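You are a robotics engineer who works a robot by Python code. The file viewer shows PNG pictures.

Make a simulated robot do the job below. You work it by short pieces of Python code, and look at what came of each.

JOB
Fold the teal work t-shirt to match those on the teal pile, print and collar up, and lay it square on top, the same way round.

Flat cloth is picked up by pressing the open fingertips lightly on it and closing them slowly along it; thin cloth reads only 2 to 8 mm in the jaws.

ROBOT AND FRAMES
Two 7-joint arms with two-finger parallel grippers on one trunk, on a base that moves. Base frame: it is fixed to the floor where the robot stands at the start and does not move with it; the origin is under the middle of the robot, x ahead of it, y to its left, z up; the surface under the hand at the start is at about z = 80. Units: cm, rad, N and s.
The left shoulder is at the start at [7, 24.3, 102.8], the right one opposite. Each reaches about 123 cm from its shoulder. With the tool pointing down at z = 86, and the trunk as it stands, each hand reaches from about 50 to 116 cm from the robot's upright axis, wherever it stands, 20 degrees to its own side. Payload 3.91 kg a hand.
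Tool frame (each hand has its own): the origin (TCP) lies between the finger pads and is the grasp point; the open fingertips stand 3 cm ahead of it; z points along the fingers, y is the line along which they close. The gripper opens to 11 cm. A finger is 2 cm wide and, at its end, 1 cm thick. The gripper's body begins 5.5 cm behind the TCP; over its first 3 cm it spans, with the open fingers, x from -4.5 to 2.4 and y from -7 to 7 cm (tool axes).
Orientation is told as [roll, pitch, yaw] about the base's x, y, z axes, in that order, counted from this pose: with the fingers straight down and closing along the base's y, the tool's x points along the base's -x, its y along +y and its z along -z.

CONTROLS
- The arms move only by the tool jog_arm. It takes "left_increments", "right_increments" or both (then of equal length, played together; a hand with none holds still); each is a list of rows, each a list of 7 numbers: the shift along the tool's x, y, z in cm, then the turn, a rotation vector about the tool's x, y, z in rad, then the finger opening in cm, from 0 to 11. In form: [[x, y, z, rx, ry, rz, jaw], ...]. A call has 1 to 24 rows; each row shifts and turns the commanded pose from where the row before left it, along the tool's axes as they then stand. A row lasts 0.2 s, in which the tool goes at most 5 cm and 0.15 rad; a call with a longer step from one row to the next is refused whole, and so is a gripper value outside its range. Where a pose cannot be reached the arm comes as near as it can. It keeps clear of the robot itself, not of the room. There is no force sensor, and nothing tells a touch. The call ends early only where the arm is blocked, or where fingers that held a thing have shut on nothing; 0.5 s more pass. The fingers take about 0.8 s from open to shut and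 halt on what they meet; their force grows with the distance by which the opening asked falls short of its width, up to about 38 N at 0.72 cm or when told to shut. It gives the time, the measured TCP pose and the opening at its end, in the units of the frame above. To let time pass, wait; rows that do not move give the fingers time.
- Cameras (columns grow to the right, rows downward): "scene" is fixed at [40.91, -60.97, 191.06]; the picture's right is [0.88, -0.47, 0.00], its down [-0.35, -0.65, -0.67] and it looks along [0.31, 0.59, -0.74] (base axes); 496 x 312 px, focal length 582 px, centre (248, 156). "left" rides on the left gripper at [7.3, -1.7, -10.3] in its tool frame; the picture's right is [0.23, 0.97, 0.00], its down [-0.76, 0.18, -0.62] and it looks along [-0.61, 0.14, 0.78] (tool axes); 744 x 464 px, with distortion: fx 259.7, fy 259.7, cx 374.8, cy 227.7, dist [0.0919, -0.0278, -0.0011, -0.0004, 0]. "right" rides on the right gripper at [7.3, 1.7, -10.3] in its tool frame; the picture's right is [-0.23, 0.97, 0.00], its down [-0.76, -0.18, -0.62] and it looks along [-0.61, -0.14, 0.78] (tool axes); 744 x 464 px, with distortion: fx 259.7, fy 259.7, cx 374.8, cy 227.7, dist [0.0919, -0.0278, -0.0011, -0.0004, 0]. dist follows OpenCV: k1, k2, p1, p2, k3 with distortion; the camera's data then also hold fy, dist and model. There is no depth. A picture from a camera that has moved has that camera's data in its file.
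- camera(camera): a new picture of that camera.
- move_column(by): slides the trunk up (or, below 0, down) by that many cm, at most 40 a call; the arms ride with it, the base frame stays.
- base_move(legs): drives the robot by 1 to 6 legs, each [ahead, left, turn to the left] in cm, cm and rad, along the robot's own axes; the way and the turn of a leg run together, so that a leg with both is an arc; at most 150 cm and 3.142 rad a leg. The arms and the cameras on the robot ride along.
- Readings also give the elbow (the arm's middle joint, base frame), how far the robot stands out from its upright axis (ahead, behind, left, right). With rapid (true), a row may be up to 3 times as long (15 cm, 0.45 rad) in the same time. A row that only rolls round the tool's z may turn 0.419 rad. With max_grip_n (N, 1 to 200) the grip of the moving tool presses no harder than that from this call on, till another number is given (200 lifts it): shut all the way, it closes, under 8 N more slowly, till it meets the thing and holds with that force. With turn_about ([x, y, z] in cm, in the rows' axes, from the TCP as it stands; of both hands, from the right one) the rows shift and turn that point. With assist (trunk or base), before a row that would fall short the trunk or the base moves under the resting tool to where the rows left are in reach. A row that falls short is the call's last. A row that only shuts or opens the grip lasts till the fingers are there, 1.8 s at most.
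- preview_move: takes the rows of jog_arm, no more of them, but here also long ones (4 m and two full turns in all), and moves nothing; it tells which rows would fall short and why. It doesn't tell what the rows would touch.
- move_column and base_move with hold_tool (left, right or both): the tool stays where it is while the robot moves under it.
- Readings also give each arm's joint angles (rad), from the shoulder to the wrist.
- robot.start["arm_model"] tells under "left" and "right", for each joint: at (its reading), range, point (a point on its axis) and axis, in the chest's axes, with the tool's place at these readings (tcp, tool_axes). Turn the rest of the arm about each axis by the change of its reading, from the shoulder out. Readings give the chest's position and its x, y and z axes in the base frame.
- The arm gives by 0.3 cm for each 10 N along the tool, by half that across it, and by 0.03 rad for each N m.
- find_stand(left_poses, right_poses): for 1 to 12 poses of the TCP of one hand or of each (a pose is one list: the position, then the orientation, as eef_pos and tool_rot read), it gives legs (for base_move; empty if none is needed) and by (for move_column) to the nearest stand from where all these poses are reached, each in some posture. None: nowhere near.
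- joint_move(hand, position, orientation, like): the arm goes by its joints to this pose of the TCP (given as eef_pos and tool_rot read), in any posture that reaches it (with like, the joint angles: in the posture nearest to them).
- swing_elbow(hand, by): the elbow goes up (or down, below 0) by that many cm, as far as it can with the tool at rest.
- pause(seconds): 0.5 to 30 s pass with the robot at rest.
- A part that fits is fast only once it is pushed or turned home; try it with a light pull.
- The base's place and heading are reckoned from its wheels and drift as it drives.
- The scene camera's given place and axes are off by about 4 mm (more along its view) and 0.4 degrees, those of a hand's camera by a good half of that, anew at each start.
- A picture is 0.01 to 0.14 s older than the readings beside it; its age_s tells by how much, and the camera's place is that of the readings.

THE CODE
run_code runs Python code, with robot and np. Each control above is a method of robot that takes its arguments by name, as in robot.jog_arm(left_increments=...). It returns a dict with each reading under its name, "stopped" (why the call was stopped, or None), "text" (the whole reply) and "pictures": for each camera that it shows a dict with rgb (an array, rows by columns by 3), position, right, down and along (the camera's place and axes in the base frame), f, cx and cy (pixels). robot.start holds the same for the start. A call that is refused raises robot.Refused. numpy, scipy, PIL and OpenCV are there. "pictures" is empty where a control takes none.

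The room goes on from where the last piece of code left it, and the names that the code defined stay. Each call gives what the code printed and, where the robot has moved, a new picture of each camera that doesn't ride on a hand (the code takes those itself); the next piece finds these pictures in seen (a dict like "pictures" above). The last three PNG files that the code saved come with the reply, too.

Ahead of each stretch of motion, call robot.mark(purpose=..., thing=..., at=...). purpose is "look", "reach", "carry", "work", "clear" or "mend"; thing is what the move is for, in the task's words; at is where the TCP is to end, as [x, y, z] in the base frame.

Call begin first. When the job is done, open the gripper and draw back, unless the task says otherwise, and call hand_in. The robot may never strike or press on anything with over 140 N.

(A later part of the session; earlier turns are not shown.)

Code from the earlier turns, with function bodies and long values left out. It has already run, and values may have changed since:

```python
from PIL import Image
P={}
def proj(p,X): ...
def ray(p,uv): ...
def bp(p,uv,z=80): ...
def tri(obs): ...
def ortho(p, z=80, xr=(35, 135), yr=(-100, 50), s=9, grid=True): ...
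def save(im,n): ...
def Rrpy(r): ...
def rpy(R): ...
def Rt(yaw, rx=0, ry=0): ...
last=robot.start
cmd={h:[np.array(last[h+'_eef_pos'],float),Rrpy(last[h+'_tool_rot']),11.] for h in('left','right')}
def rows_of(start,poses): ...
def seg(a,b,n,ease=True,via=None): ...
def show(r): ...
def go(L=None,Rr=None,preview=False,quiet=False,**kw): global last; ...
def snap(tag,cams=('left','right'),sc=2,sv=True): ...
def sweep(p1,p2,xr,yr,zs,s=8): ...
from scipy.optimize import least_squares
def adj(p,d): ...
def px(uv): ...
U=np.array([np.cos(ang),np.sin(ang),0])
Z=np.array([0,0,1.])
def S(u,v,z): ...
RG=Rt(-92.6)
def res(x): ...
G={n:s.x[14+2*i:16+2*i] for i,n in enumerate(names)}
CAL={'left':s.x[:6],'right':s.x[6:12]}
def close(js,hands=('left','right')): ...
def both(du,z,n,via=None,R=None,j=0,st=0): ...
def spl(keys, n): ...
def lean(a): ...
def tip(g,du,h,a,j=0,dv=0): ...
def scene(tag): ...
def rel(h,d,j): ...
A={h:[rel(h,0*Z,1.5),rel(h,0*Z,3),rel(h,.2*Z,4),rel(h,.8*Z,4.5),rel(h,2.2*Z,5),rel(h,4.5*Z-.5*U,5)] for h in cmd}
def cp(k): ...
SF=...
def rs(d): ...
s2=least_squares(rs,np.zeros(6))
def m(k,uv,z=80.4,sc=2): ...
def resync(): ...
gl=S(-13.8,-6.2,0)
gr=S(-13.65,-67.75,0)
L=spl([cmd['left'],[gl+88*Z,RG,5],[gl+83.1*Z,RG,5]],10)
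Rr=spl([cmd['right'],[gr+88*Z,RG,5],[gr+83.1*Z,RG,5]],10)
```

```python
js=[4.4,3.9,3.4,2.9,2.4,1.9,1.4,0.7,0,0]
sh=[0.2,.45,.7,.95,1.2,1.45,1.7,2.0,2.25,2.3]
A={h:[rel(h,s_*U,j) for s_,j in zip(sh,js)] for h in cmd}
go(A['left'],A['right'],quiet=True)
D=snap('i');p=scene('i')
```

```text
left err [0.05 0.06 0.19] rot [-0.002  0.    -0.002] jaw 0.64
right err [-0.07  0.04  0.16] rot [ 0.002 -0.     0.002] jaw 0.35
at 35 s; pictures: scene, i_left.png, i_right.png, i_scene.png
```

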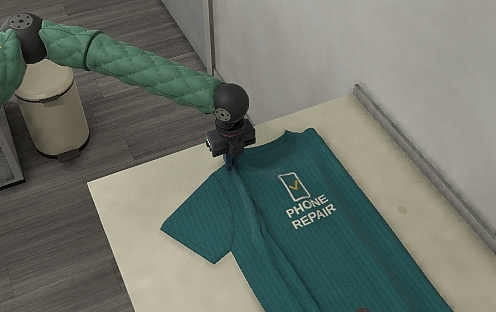

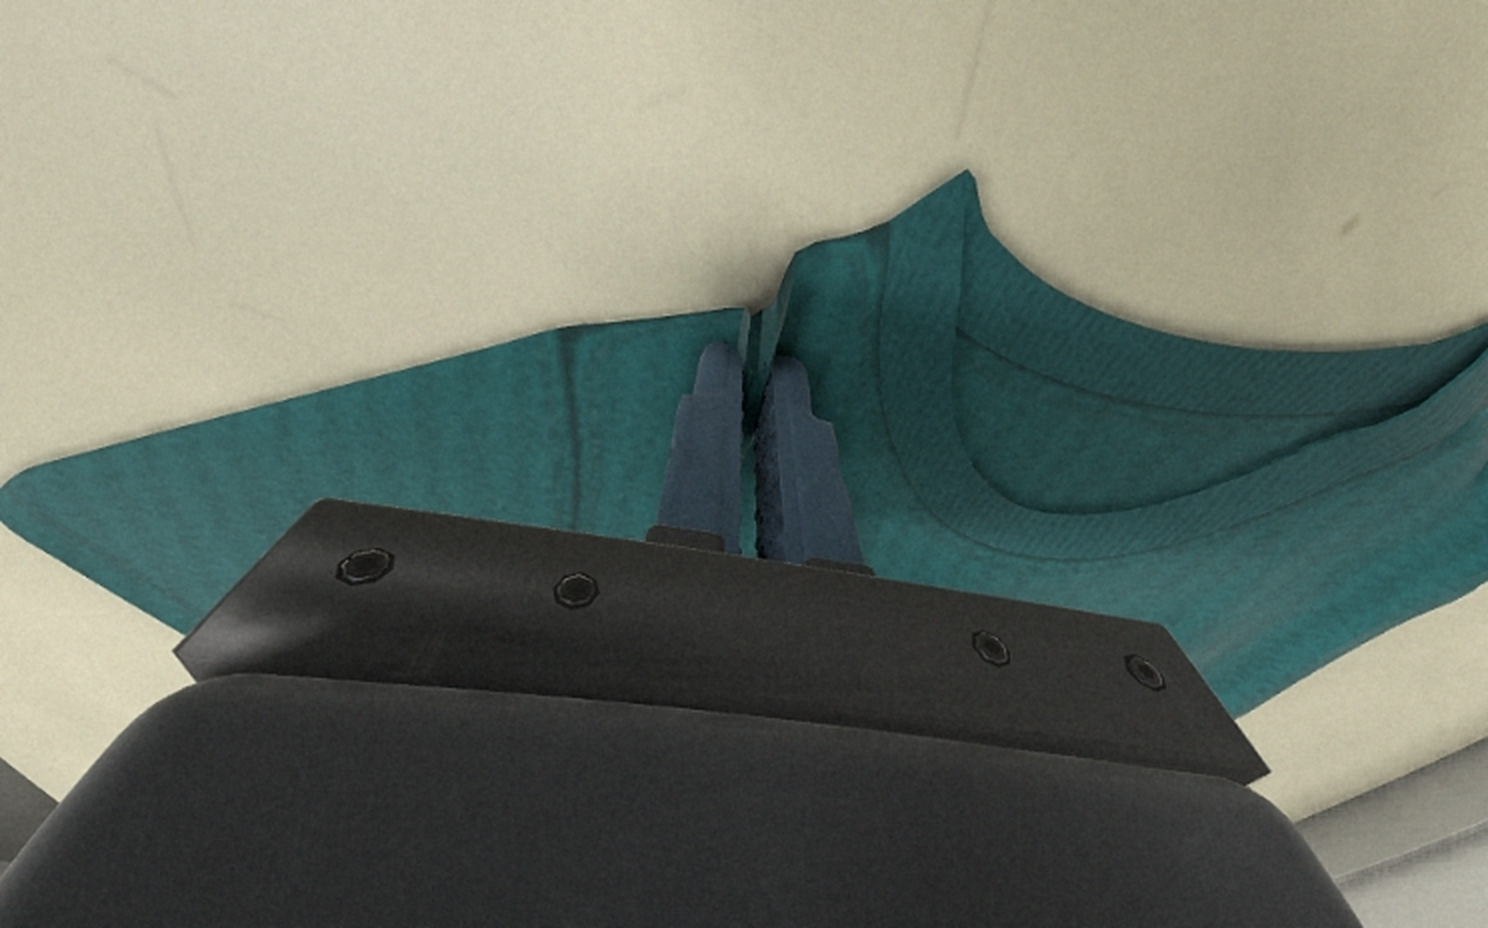

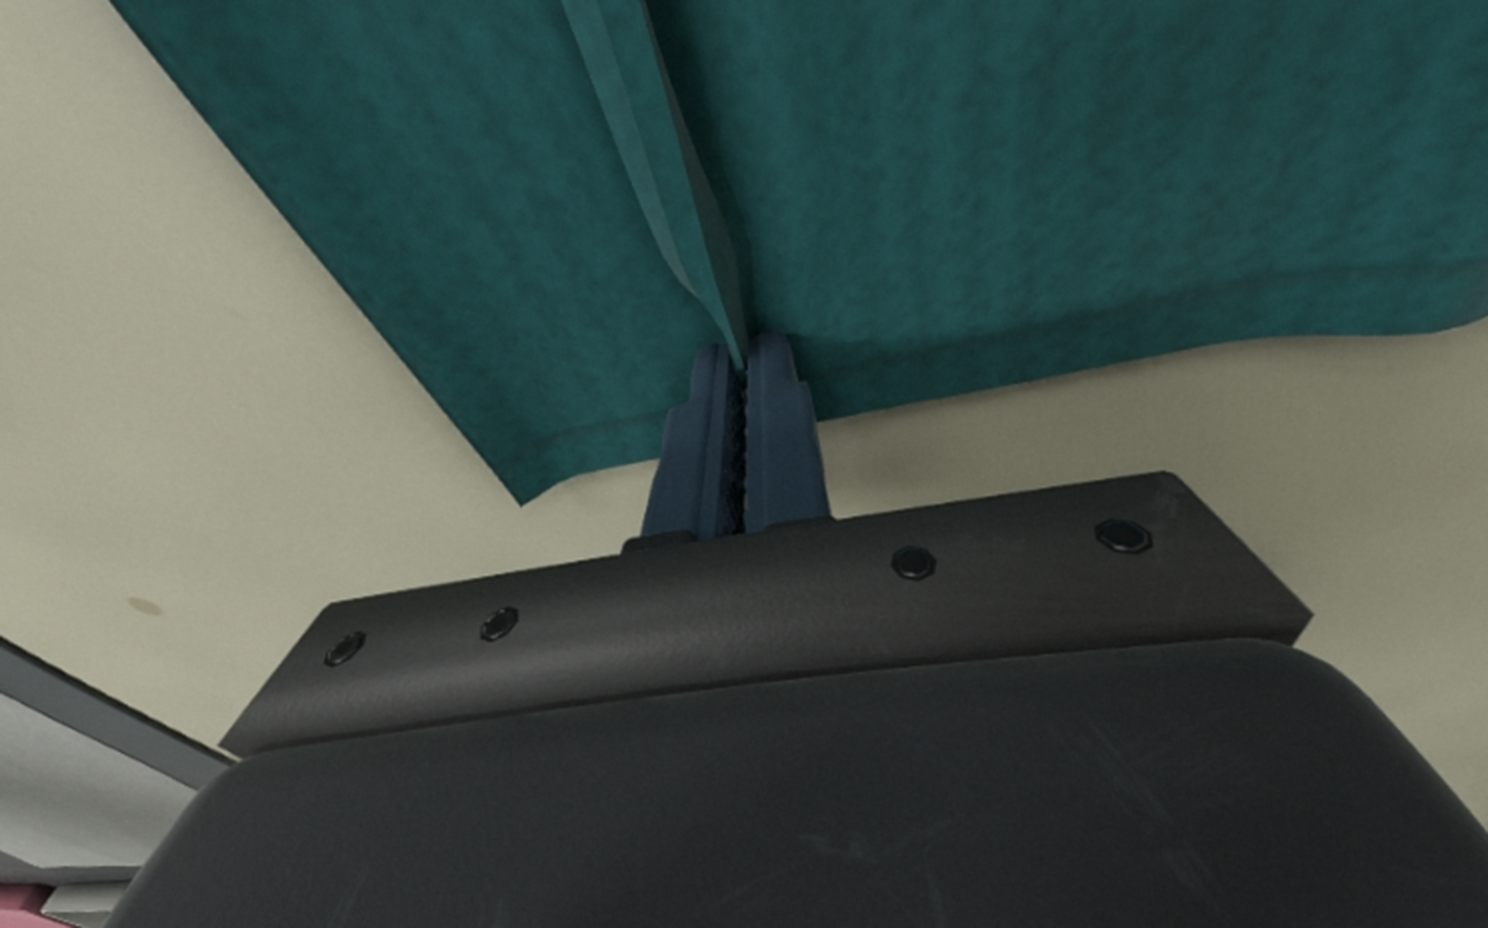

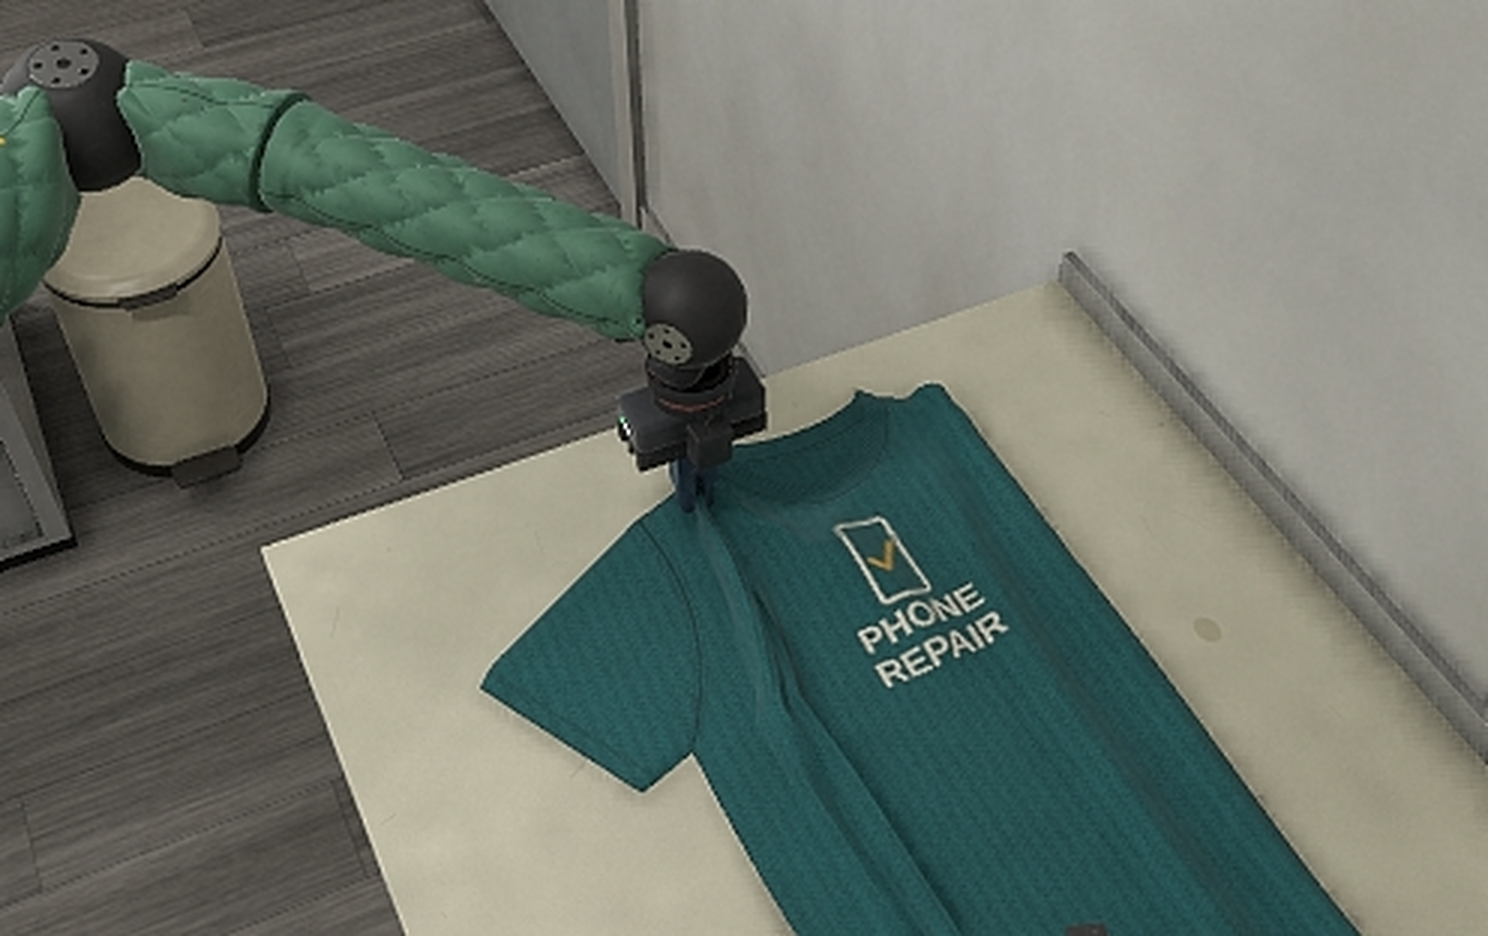

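```python
gl=gl+2.3*U;gr=gr+2.3*U
L,Rr=both(20.5,107.8,17,via=(5.5,98),st=0.25)
go(L,Rr,preview=True)
robot.mark(purpose='work',thing='teal t-shirt, fold near side under',at=list(gl-2*U+84.3*Z))
go(L,Rr,quiet=True)
D=snap('j');p=scene('j')
```

```text
every row is in reach
left err [ 0.12  0.01 -0.01] rot [ 0.003 -0.009 -0.002] jaw 0.64
right err [ 0.21  0.02 -0.22] rot [ 0.002 -0.     0.002] jaw 0.35
at 41 s; pictures: scene, j_left.png, j_right.png, j_scene.png
```

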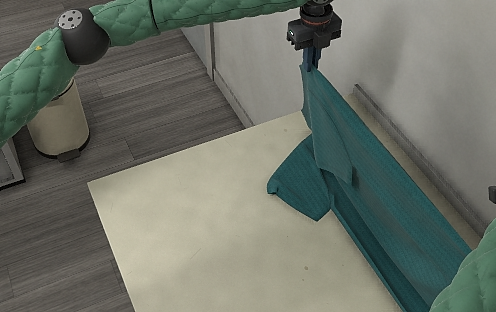

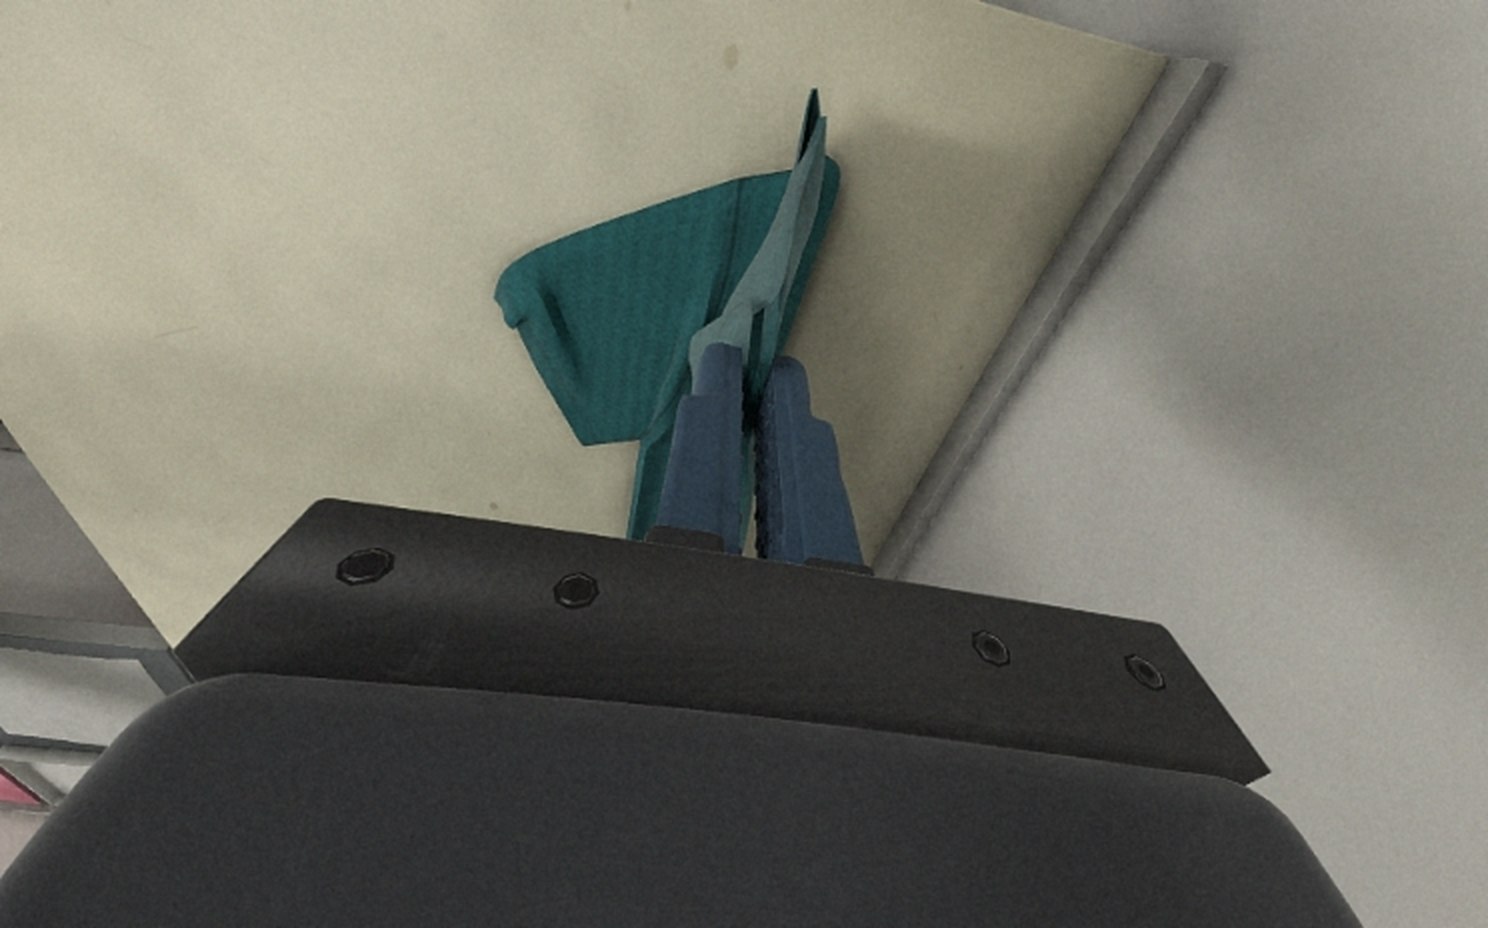

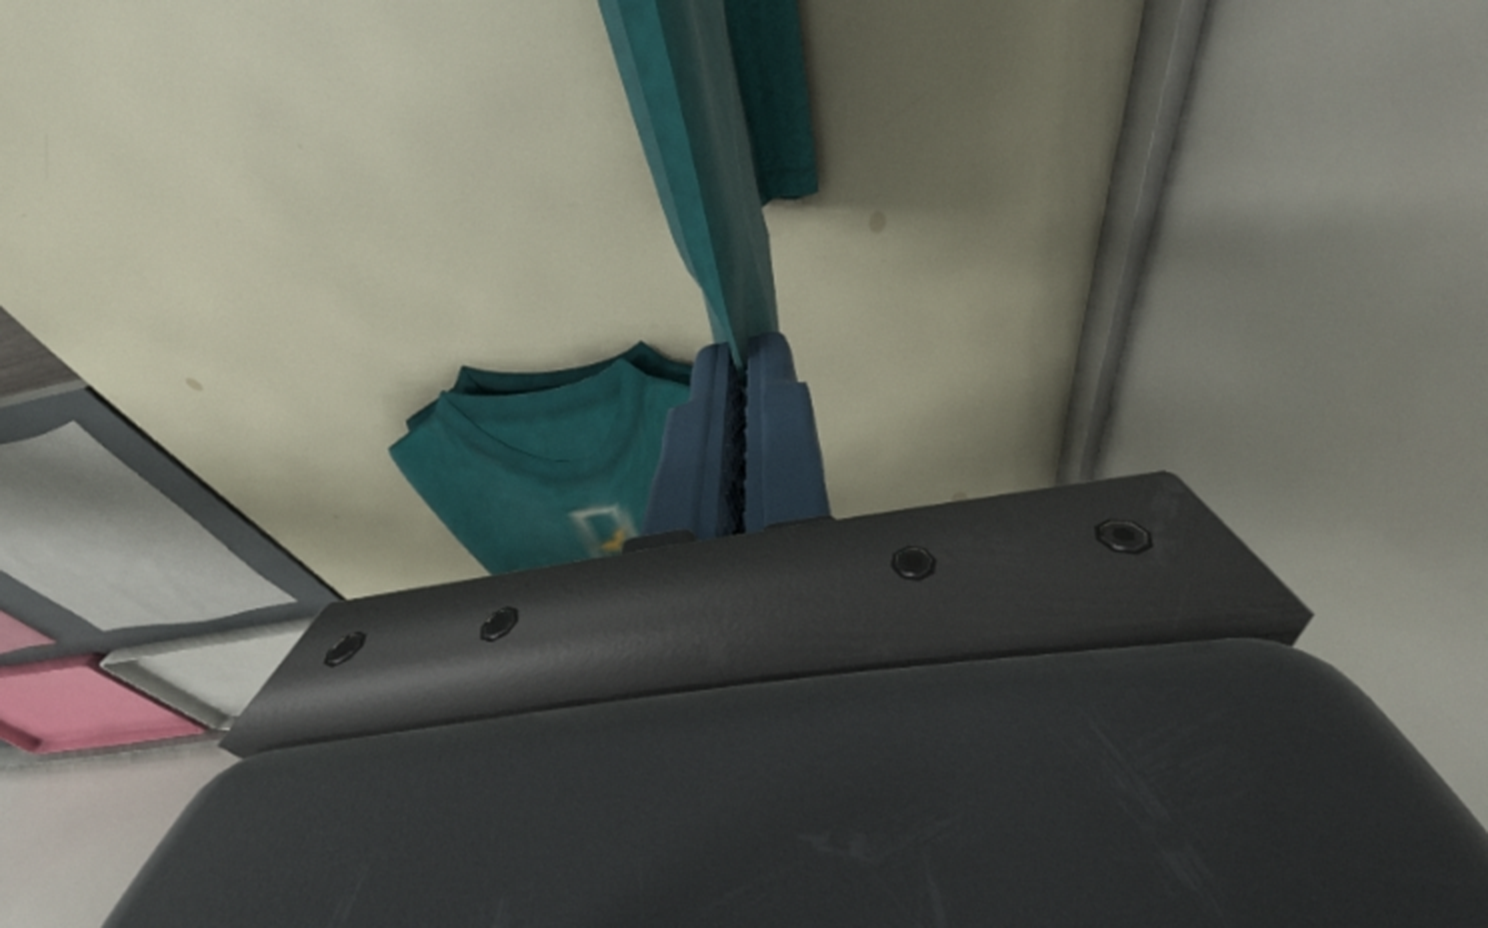

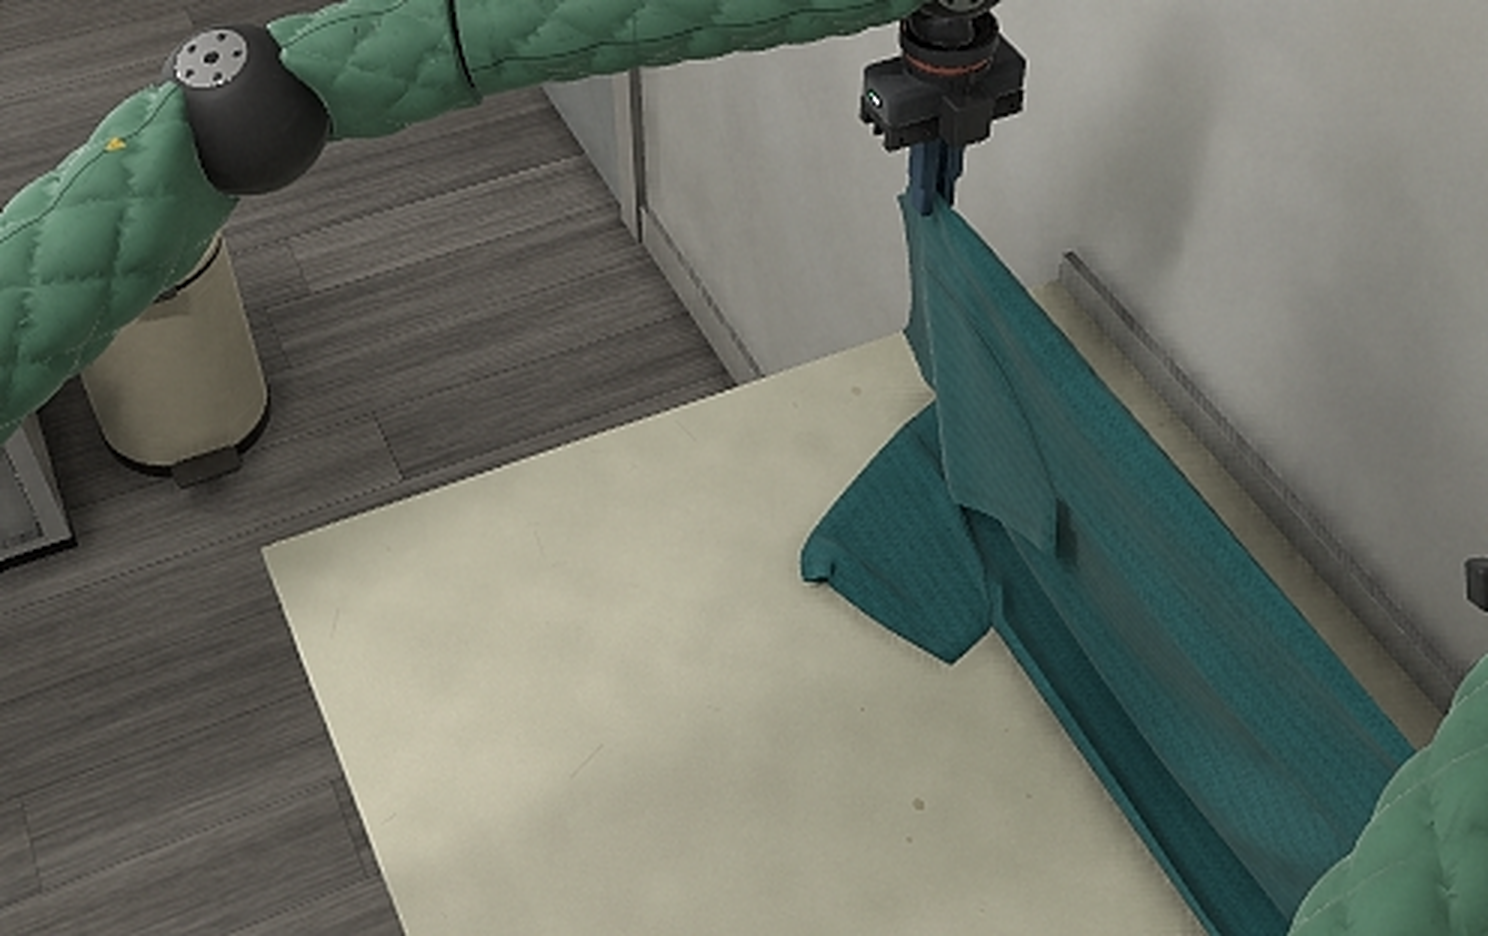

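```python
print('far pit',m('jleft',(640,440)),m('jscene',(992,625),sc=3),'edge',m('jscene',(1207,930),sc=3),m('jleft',(627,535)))
print('cuff low',m('jleft',(584,445)),m('jscene',(952,664),sc=3),'tip',m('jleft',(495,295)),'shoulder seam',m('jleft',(741,179)))
print('hem fold',m('jright',(817,190),82))
# hanging sleeve corners, on the plane of the hands
p=cp('jscene')
def onplane(p,uv,x0):
    d=ray(p,uv);t=((x0-p['position'])@U)/(d@U);return np.round(p['position']+t*d,1)
for uv in[(955,503),(1055,556),(1200,850)]: print(onplane(p,(uv[0]/3,uv[1]/3),cmd['left'][0]-1*U))
im=Image.fromarray(P['jscene']['rgb']).crop((250,100,470,312));im=im.resize((im.width*6,im.height*6),Image.BICUBIC)
a=np.clip((np.asarray(im)/255.)**.7*300,0,255).astype(np.uint8);save(a,'z1.png')
im=Image.fromarray(P['jleft']['rgb']).crop((230,60,440,280));im=im.resize((im.width*5,im.height*5),Image.BICUBIC)
a=np.clip((np.asarray(im)/255.)**.7*300,0,255).astype(np.uint8);save(a,'z2.png')
```

```text
far pit [97.09  2.83 80.4 ] [96.96  3.1  80.4 ] edge [ 95.46 -25.82  80.4 ] [96.38 -9.84 80.4 ]
cuff low [92.22  1.42 80.4 ] [92.14  1.42 80.4 ] tip [86.34 14.23 80.4 ] shoulder seam [102.57  24.88  80.4 ]
hem fold [104.06 -38.62  82.  ]
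[101.3  15.1  80.4]
[100.7   1.5  88.5]
[ 99.7 -20.2  78.9]
at 41 s; pictures: z1.png, z2.png
```

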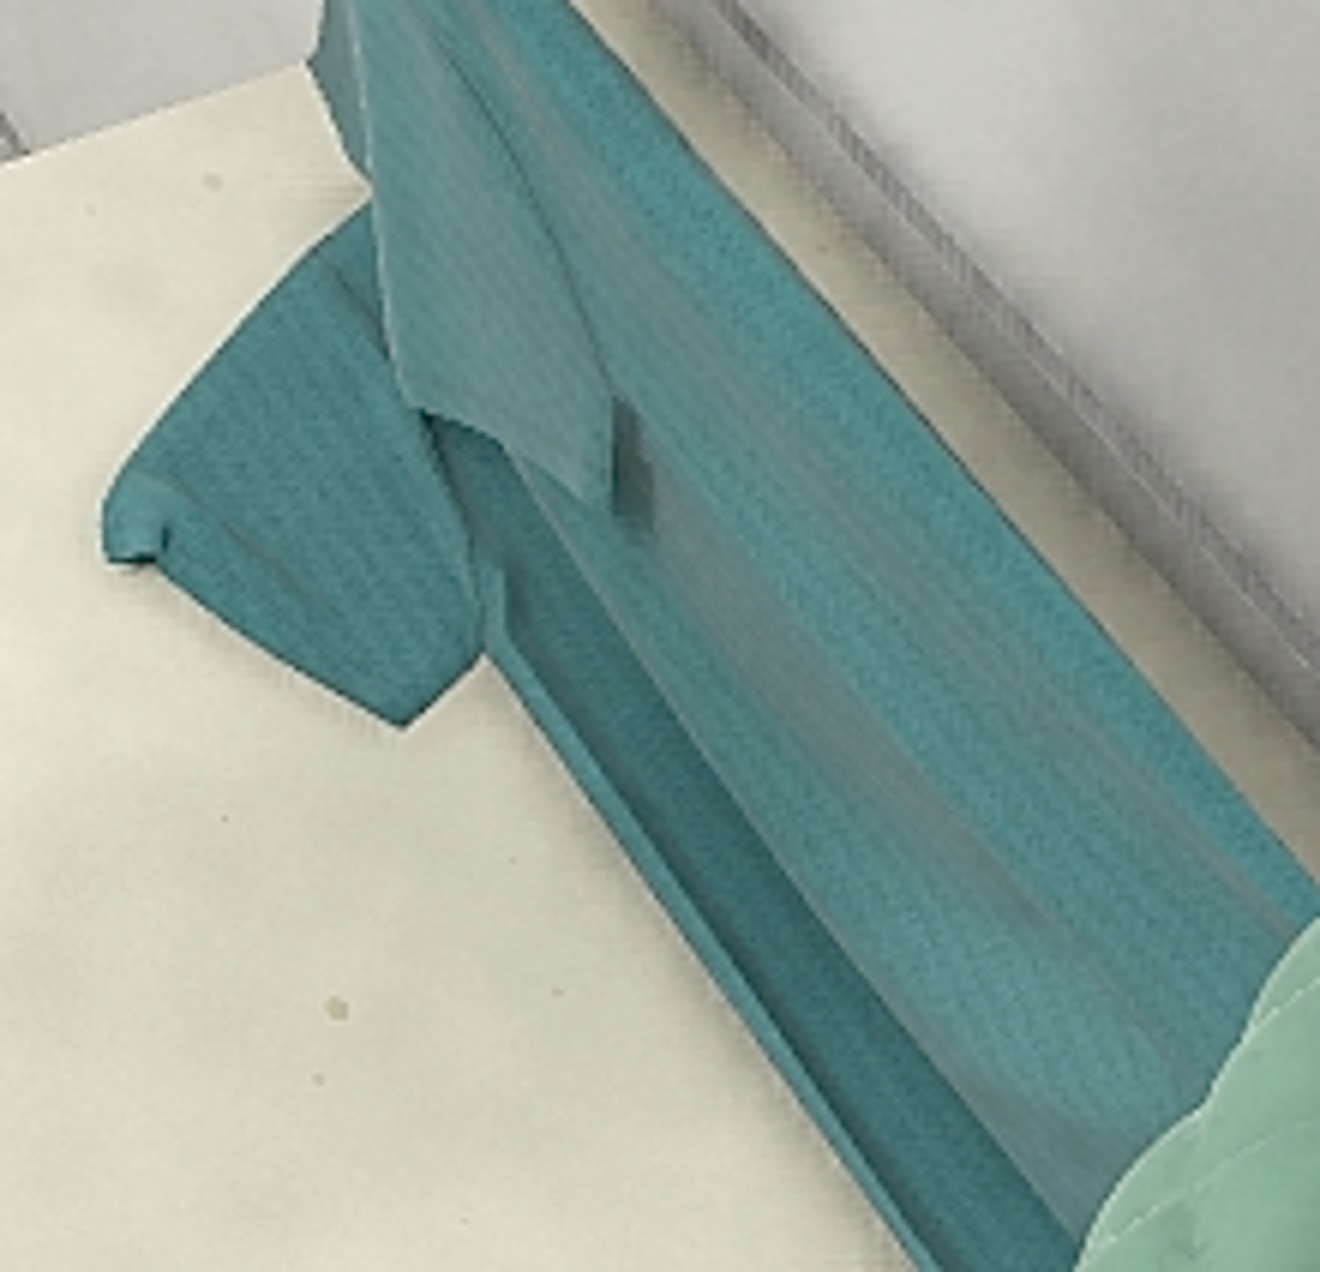

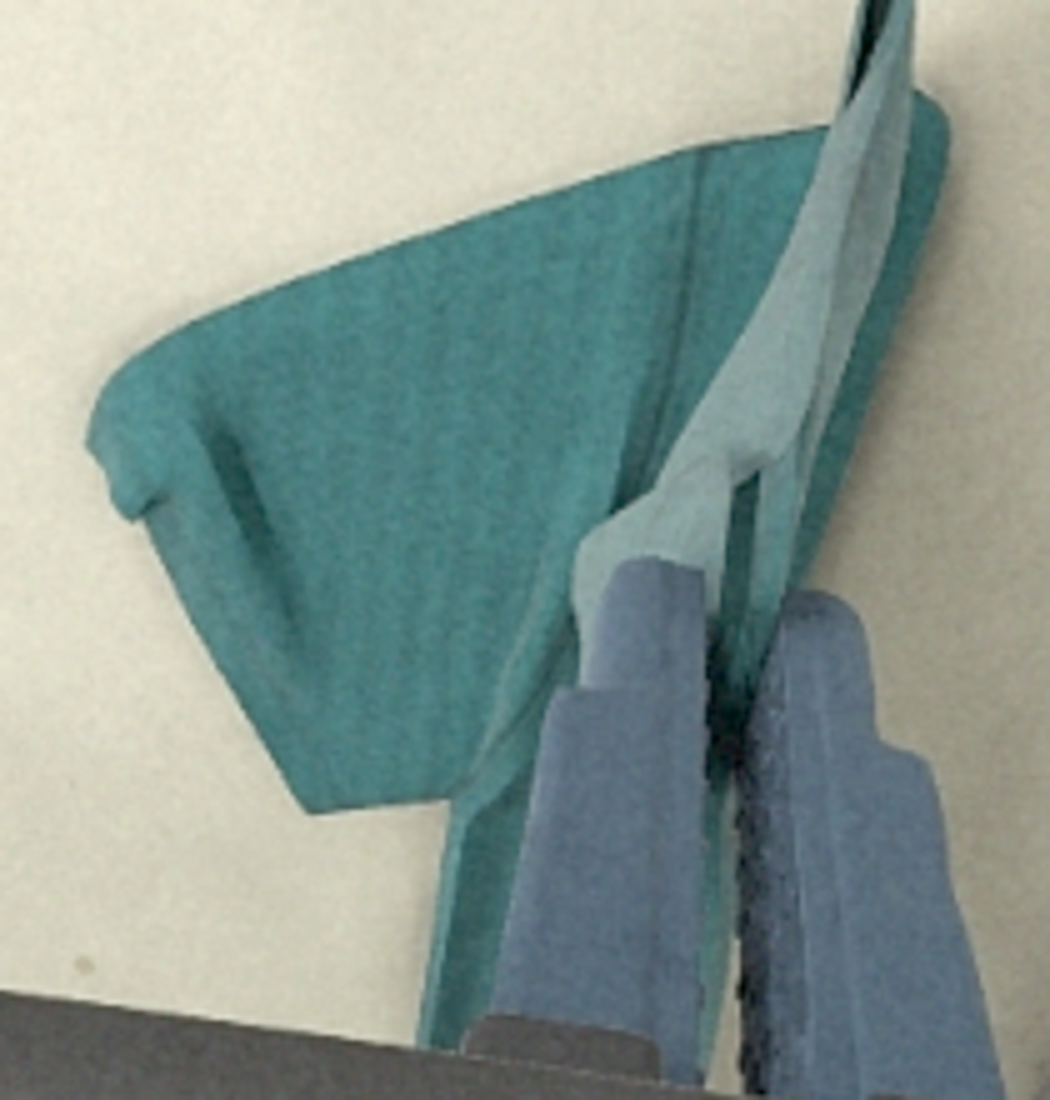

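```python
for uv in[(692,340),(690,355),(700,328),(694,390)]:
    print(uv,tri([(cp('jleft'),px(uv)),(cp('jscene'),(955/3,503/3))]))
print(tri([(cp('jleft'),px((694,390))),(cp('jscene'),(1055/3,556/3))]))
print(cmd)
```

```text
(692, 340) (array([100.6034,  14.0825,  81.8334]), [0.060785019525609545, 0.06078501952563903])
(690, 355) (array([100.3789,  13.4165,  82.7054]), [0.3121070568392845, 0.3121070568392733])
(700, 328) (array([101.0875,  14.7071,  80.9273]), [0.05013406870151151, 0.05013406870150306])
(694, 390) (array([100.2527,  12.0054,  84.5199]), [1.1497670614663356, 1.1497670614663])
(array([103.2872,   7.263 ,  79.968 ]), [2.313859192782767, 2.313859192782754])
{'left': [array([102.7508,  24.7179, 107.8   ]), array([[ 0.0454,  0.999 ,  0.    ],
       [ 0.999 , -0.0454,  0.    ],
       [ 0.    ,  0.    , -1.    ]]), np.float64(0.0)], 'right': [array([100.0859, -37.2751, 107.8   ]), array([[ 0.0454,  0.999 ,  0.    ],
       [ 0.999 , -0.0454,  0.    ],
       [ 0.    ,  0.    , -1.    ]]), np.float64(0.0)]}
at 41 s; pictures: none, as the robot has not moved
```

```python
ks=[(16,21.8,-2),(6,11.5,-12),(0,4,-22),(-2,1.5,-25)]
L=spl([cmd['left']]+[tip(gl,*k,dv=.25) for k in ks],20)
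Rr=spl([cmd['right']]+[tip(gr,*k,dv=-.25) for k in ks],20)
r=go(L,Rr,preview=True)
if 'every row' in r['text']:
    go(L,Rr,quiet=True)
    D=snap('k');p=scene('k')
```

```text
every row is in reach
left err [ 0.15  0.   -0.09] rot [-0.    -0.002  0.002] jaw 0.43
right err [ 0.19  0.04 -0.22] rot [-0.003 -0.002  0.002] jaw 0.35
at 45 s; pictures: scene, k_left.png, k_right.png, k_scene.png
```

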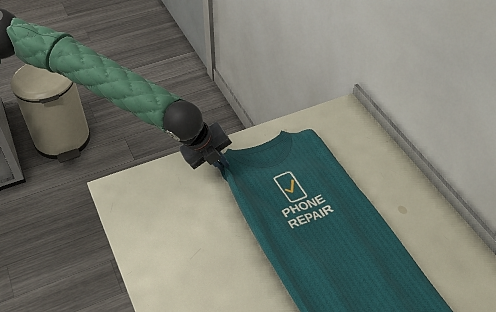

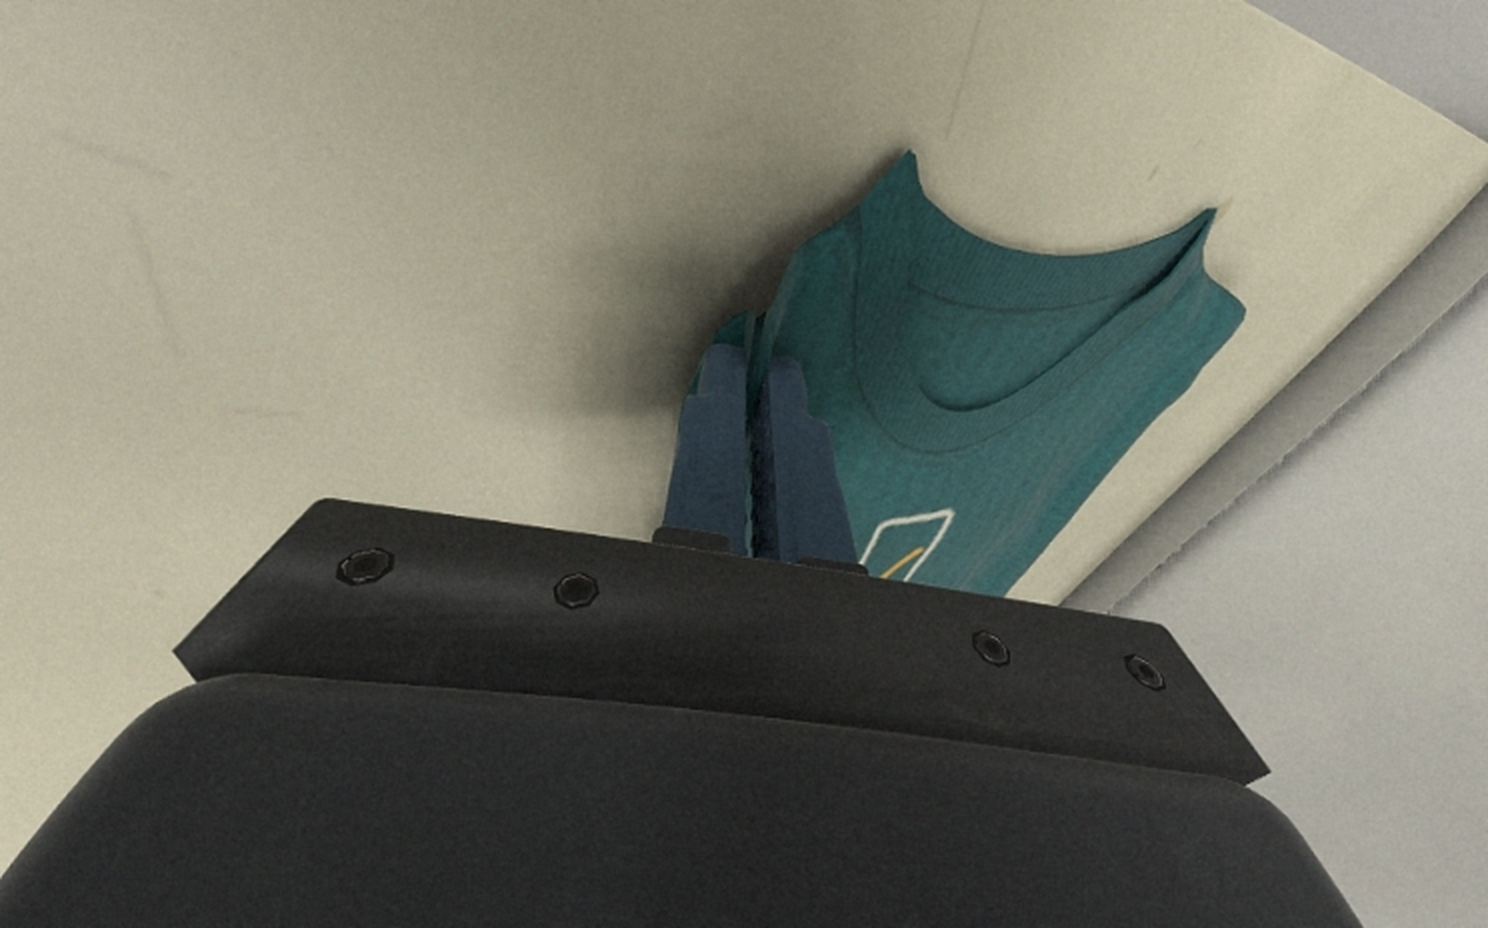

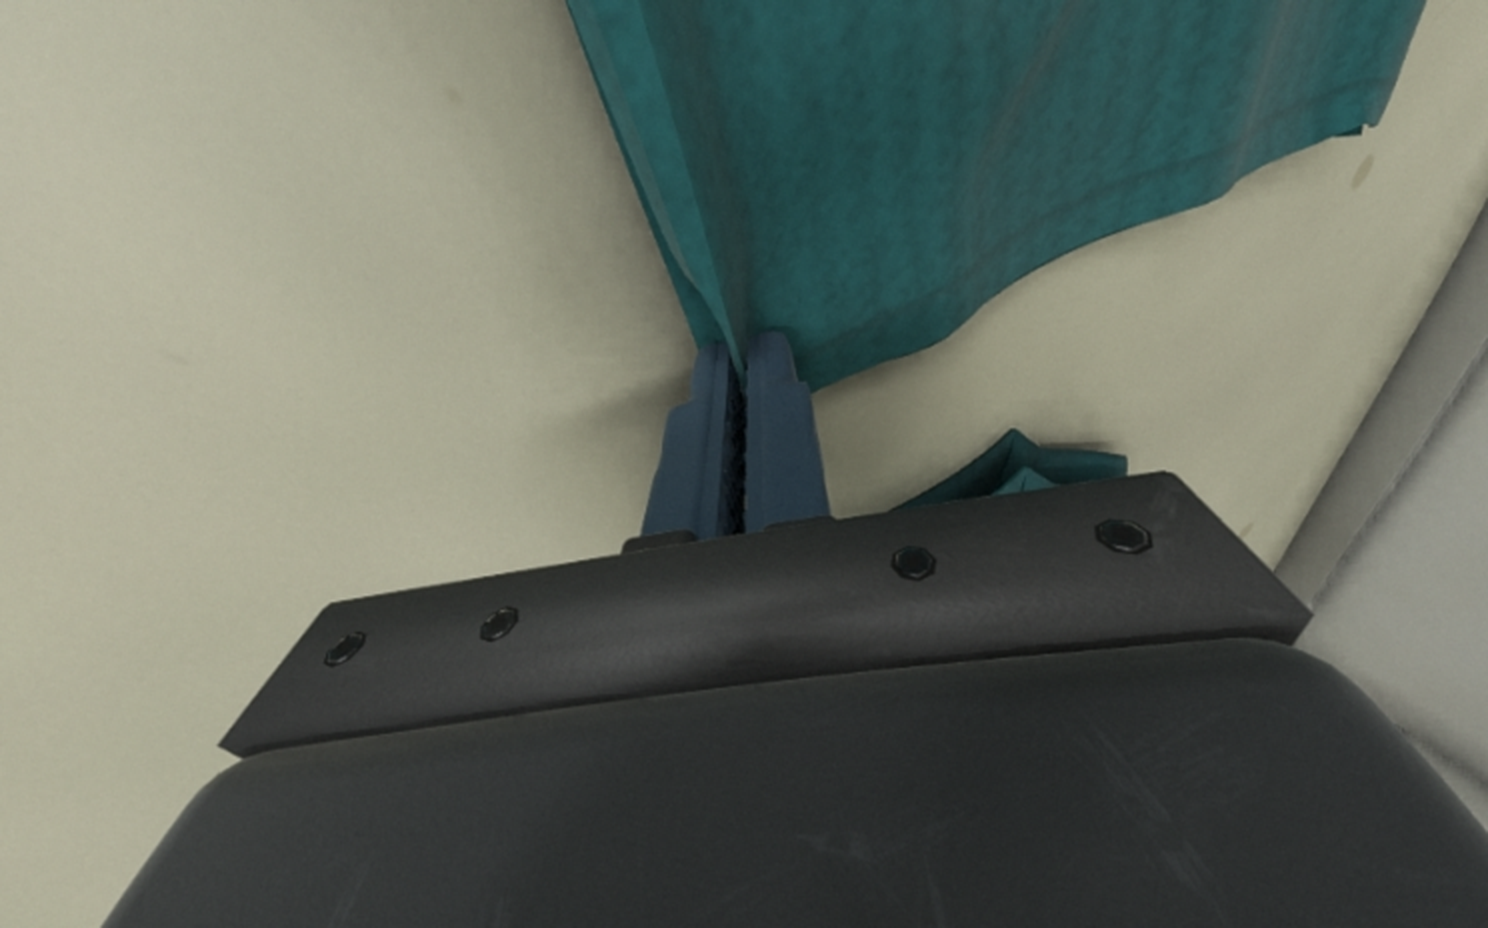

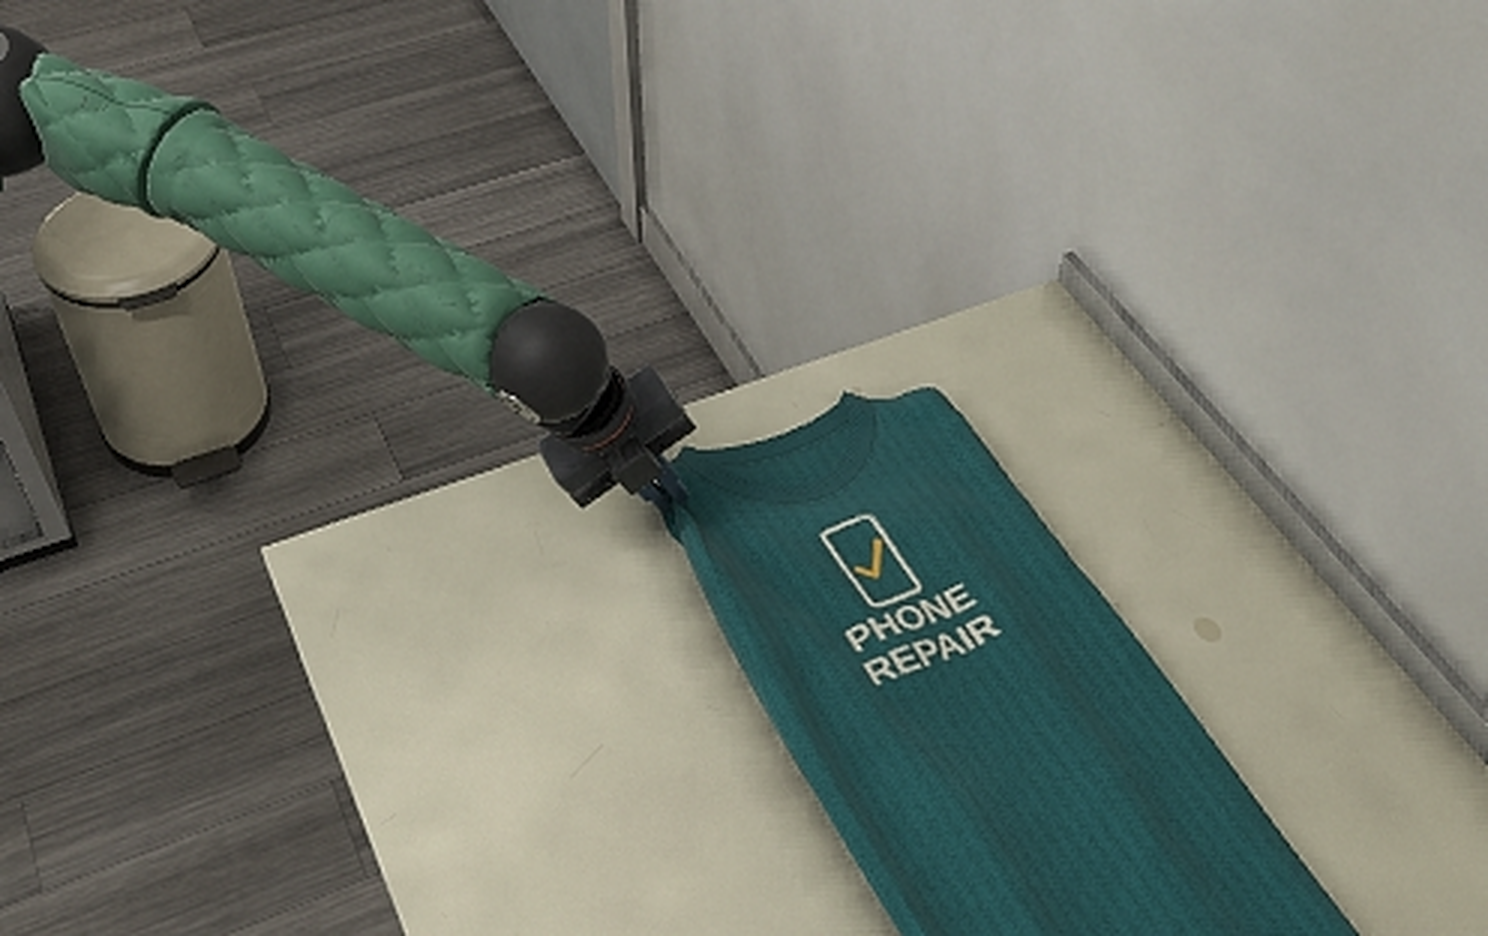

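```python
save(ortho(cp('kscene'),81.3,(65,115),(-45,40),14),'k_o.png')
print('near',[m('kscene',uv,81.0,3) for uv in[(685,548),(770,720),(896,930)]])
print('far',[m('kscene',uv,81.6,3) for uv in[(990,448),(1075,566),(1200,730),(1355,930)]])
print('far L',[m('kleft',uv,81.6) for uv in[(1245,312),(1170,405),(1010,592)]],'far R',m('kright',(1378,124),81.3))
```

```text
near [array([78.97, 21.17, 81.  ]), array([77.04,  3.23, 81.  ]), array([ 76.39, -15.91,  81.  ])]
far [array([106.65,  18.2 ,  81.6 ]), array([105.51,   4.17,  81.6 ]), array([104.56, -13.06,  81.6 ]), array([103.74, -30.98,  81.6 ])]
far L [array([105.92,  26.73,  81.6 ]), array([106.56,  21.41,  81.6 ]), array([106.79,   4.27,  81.6 ])] far R [104.43 -39.08  81.3 ]
at 45 s; pictures: k_o.png
```

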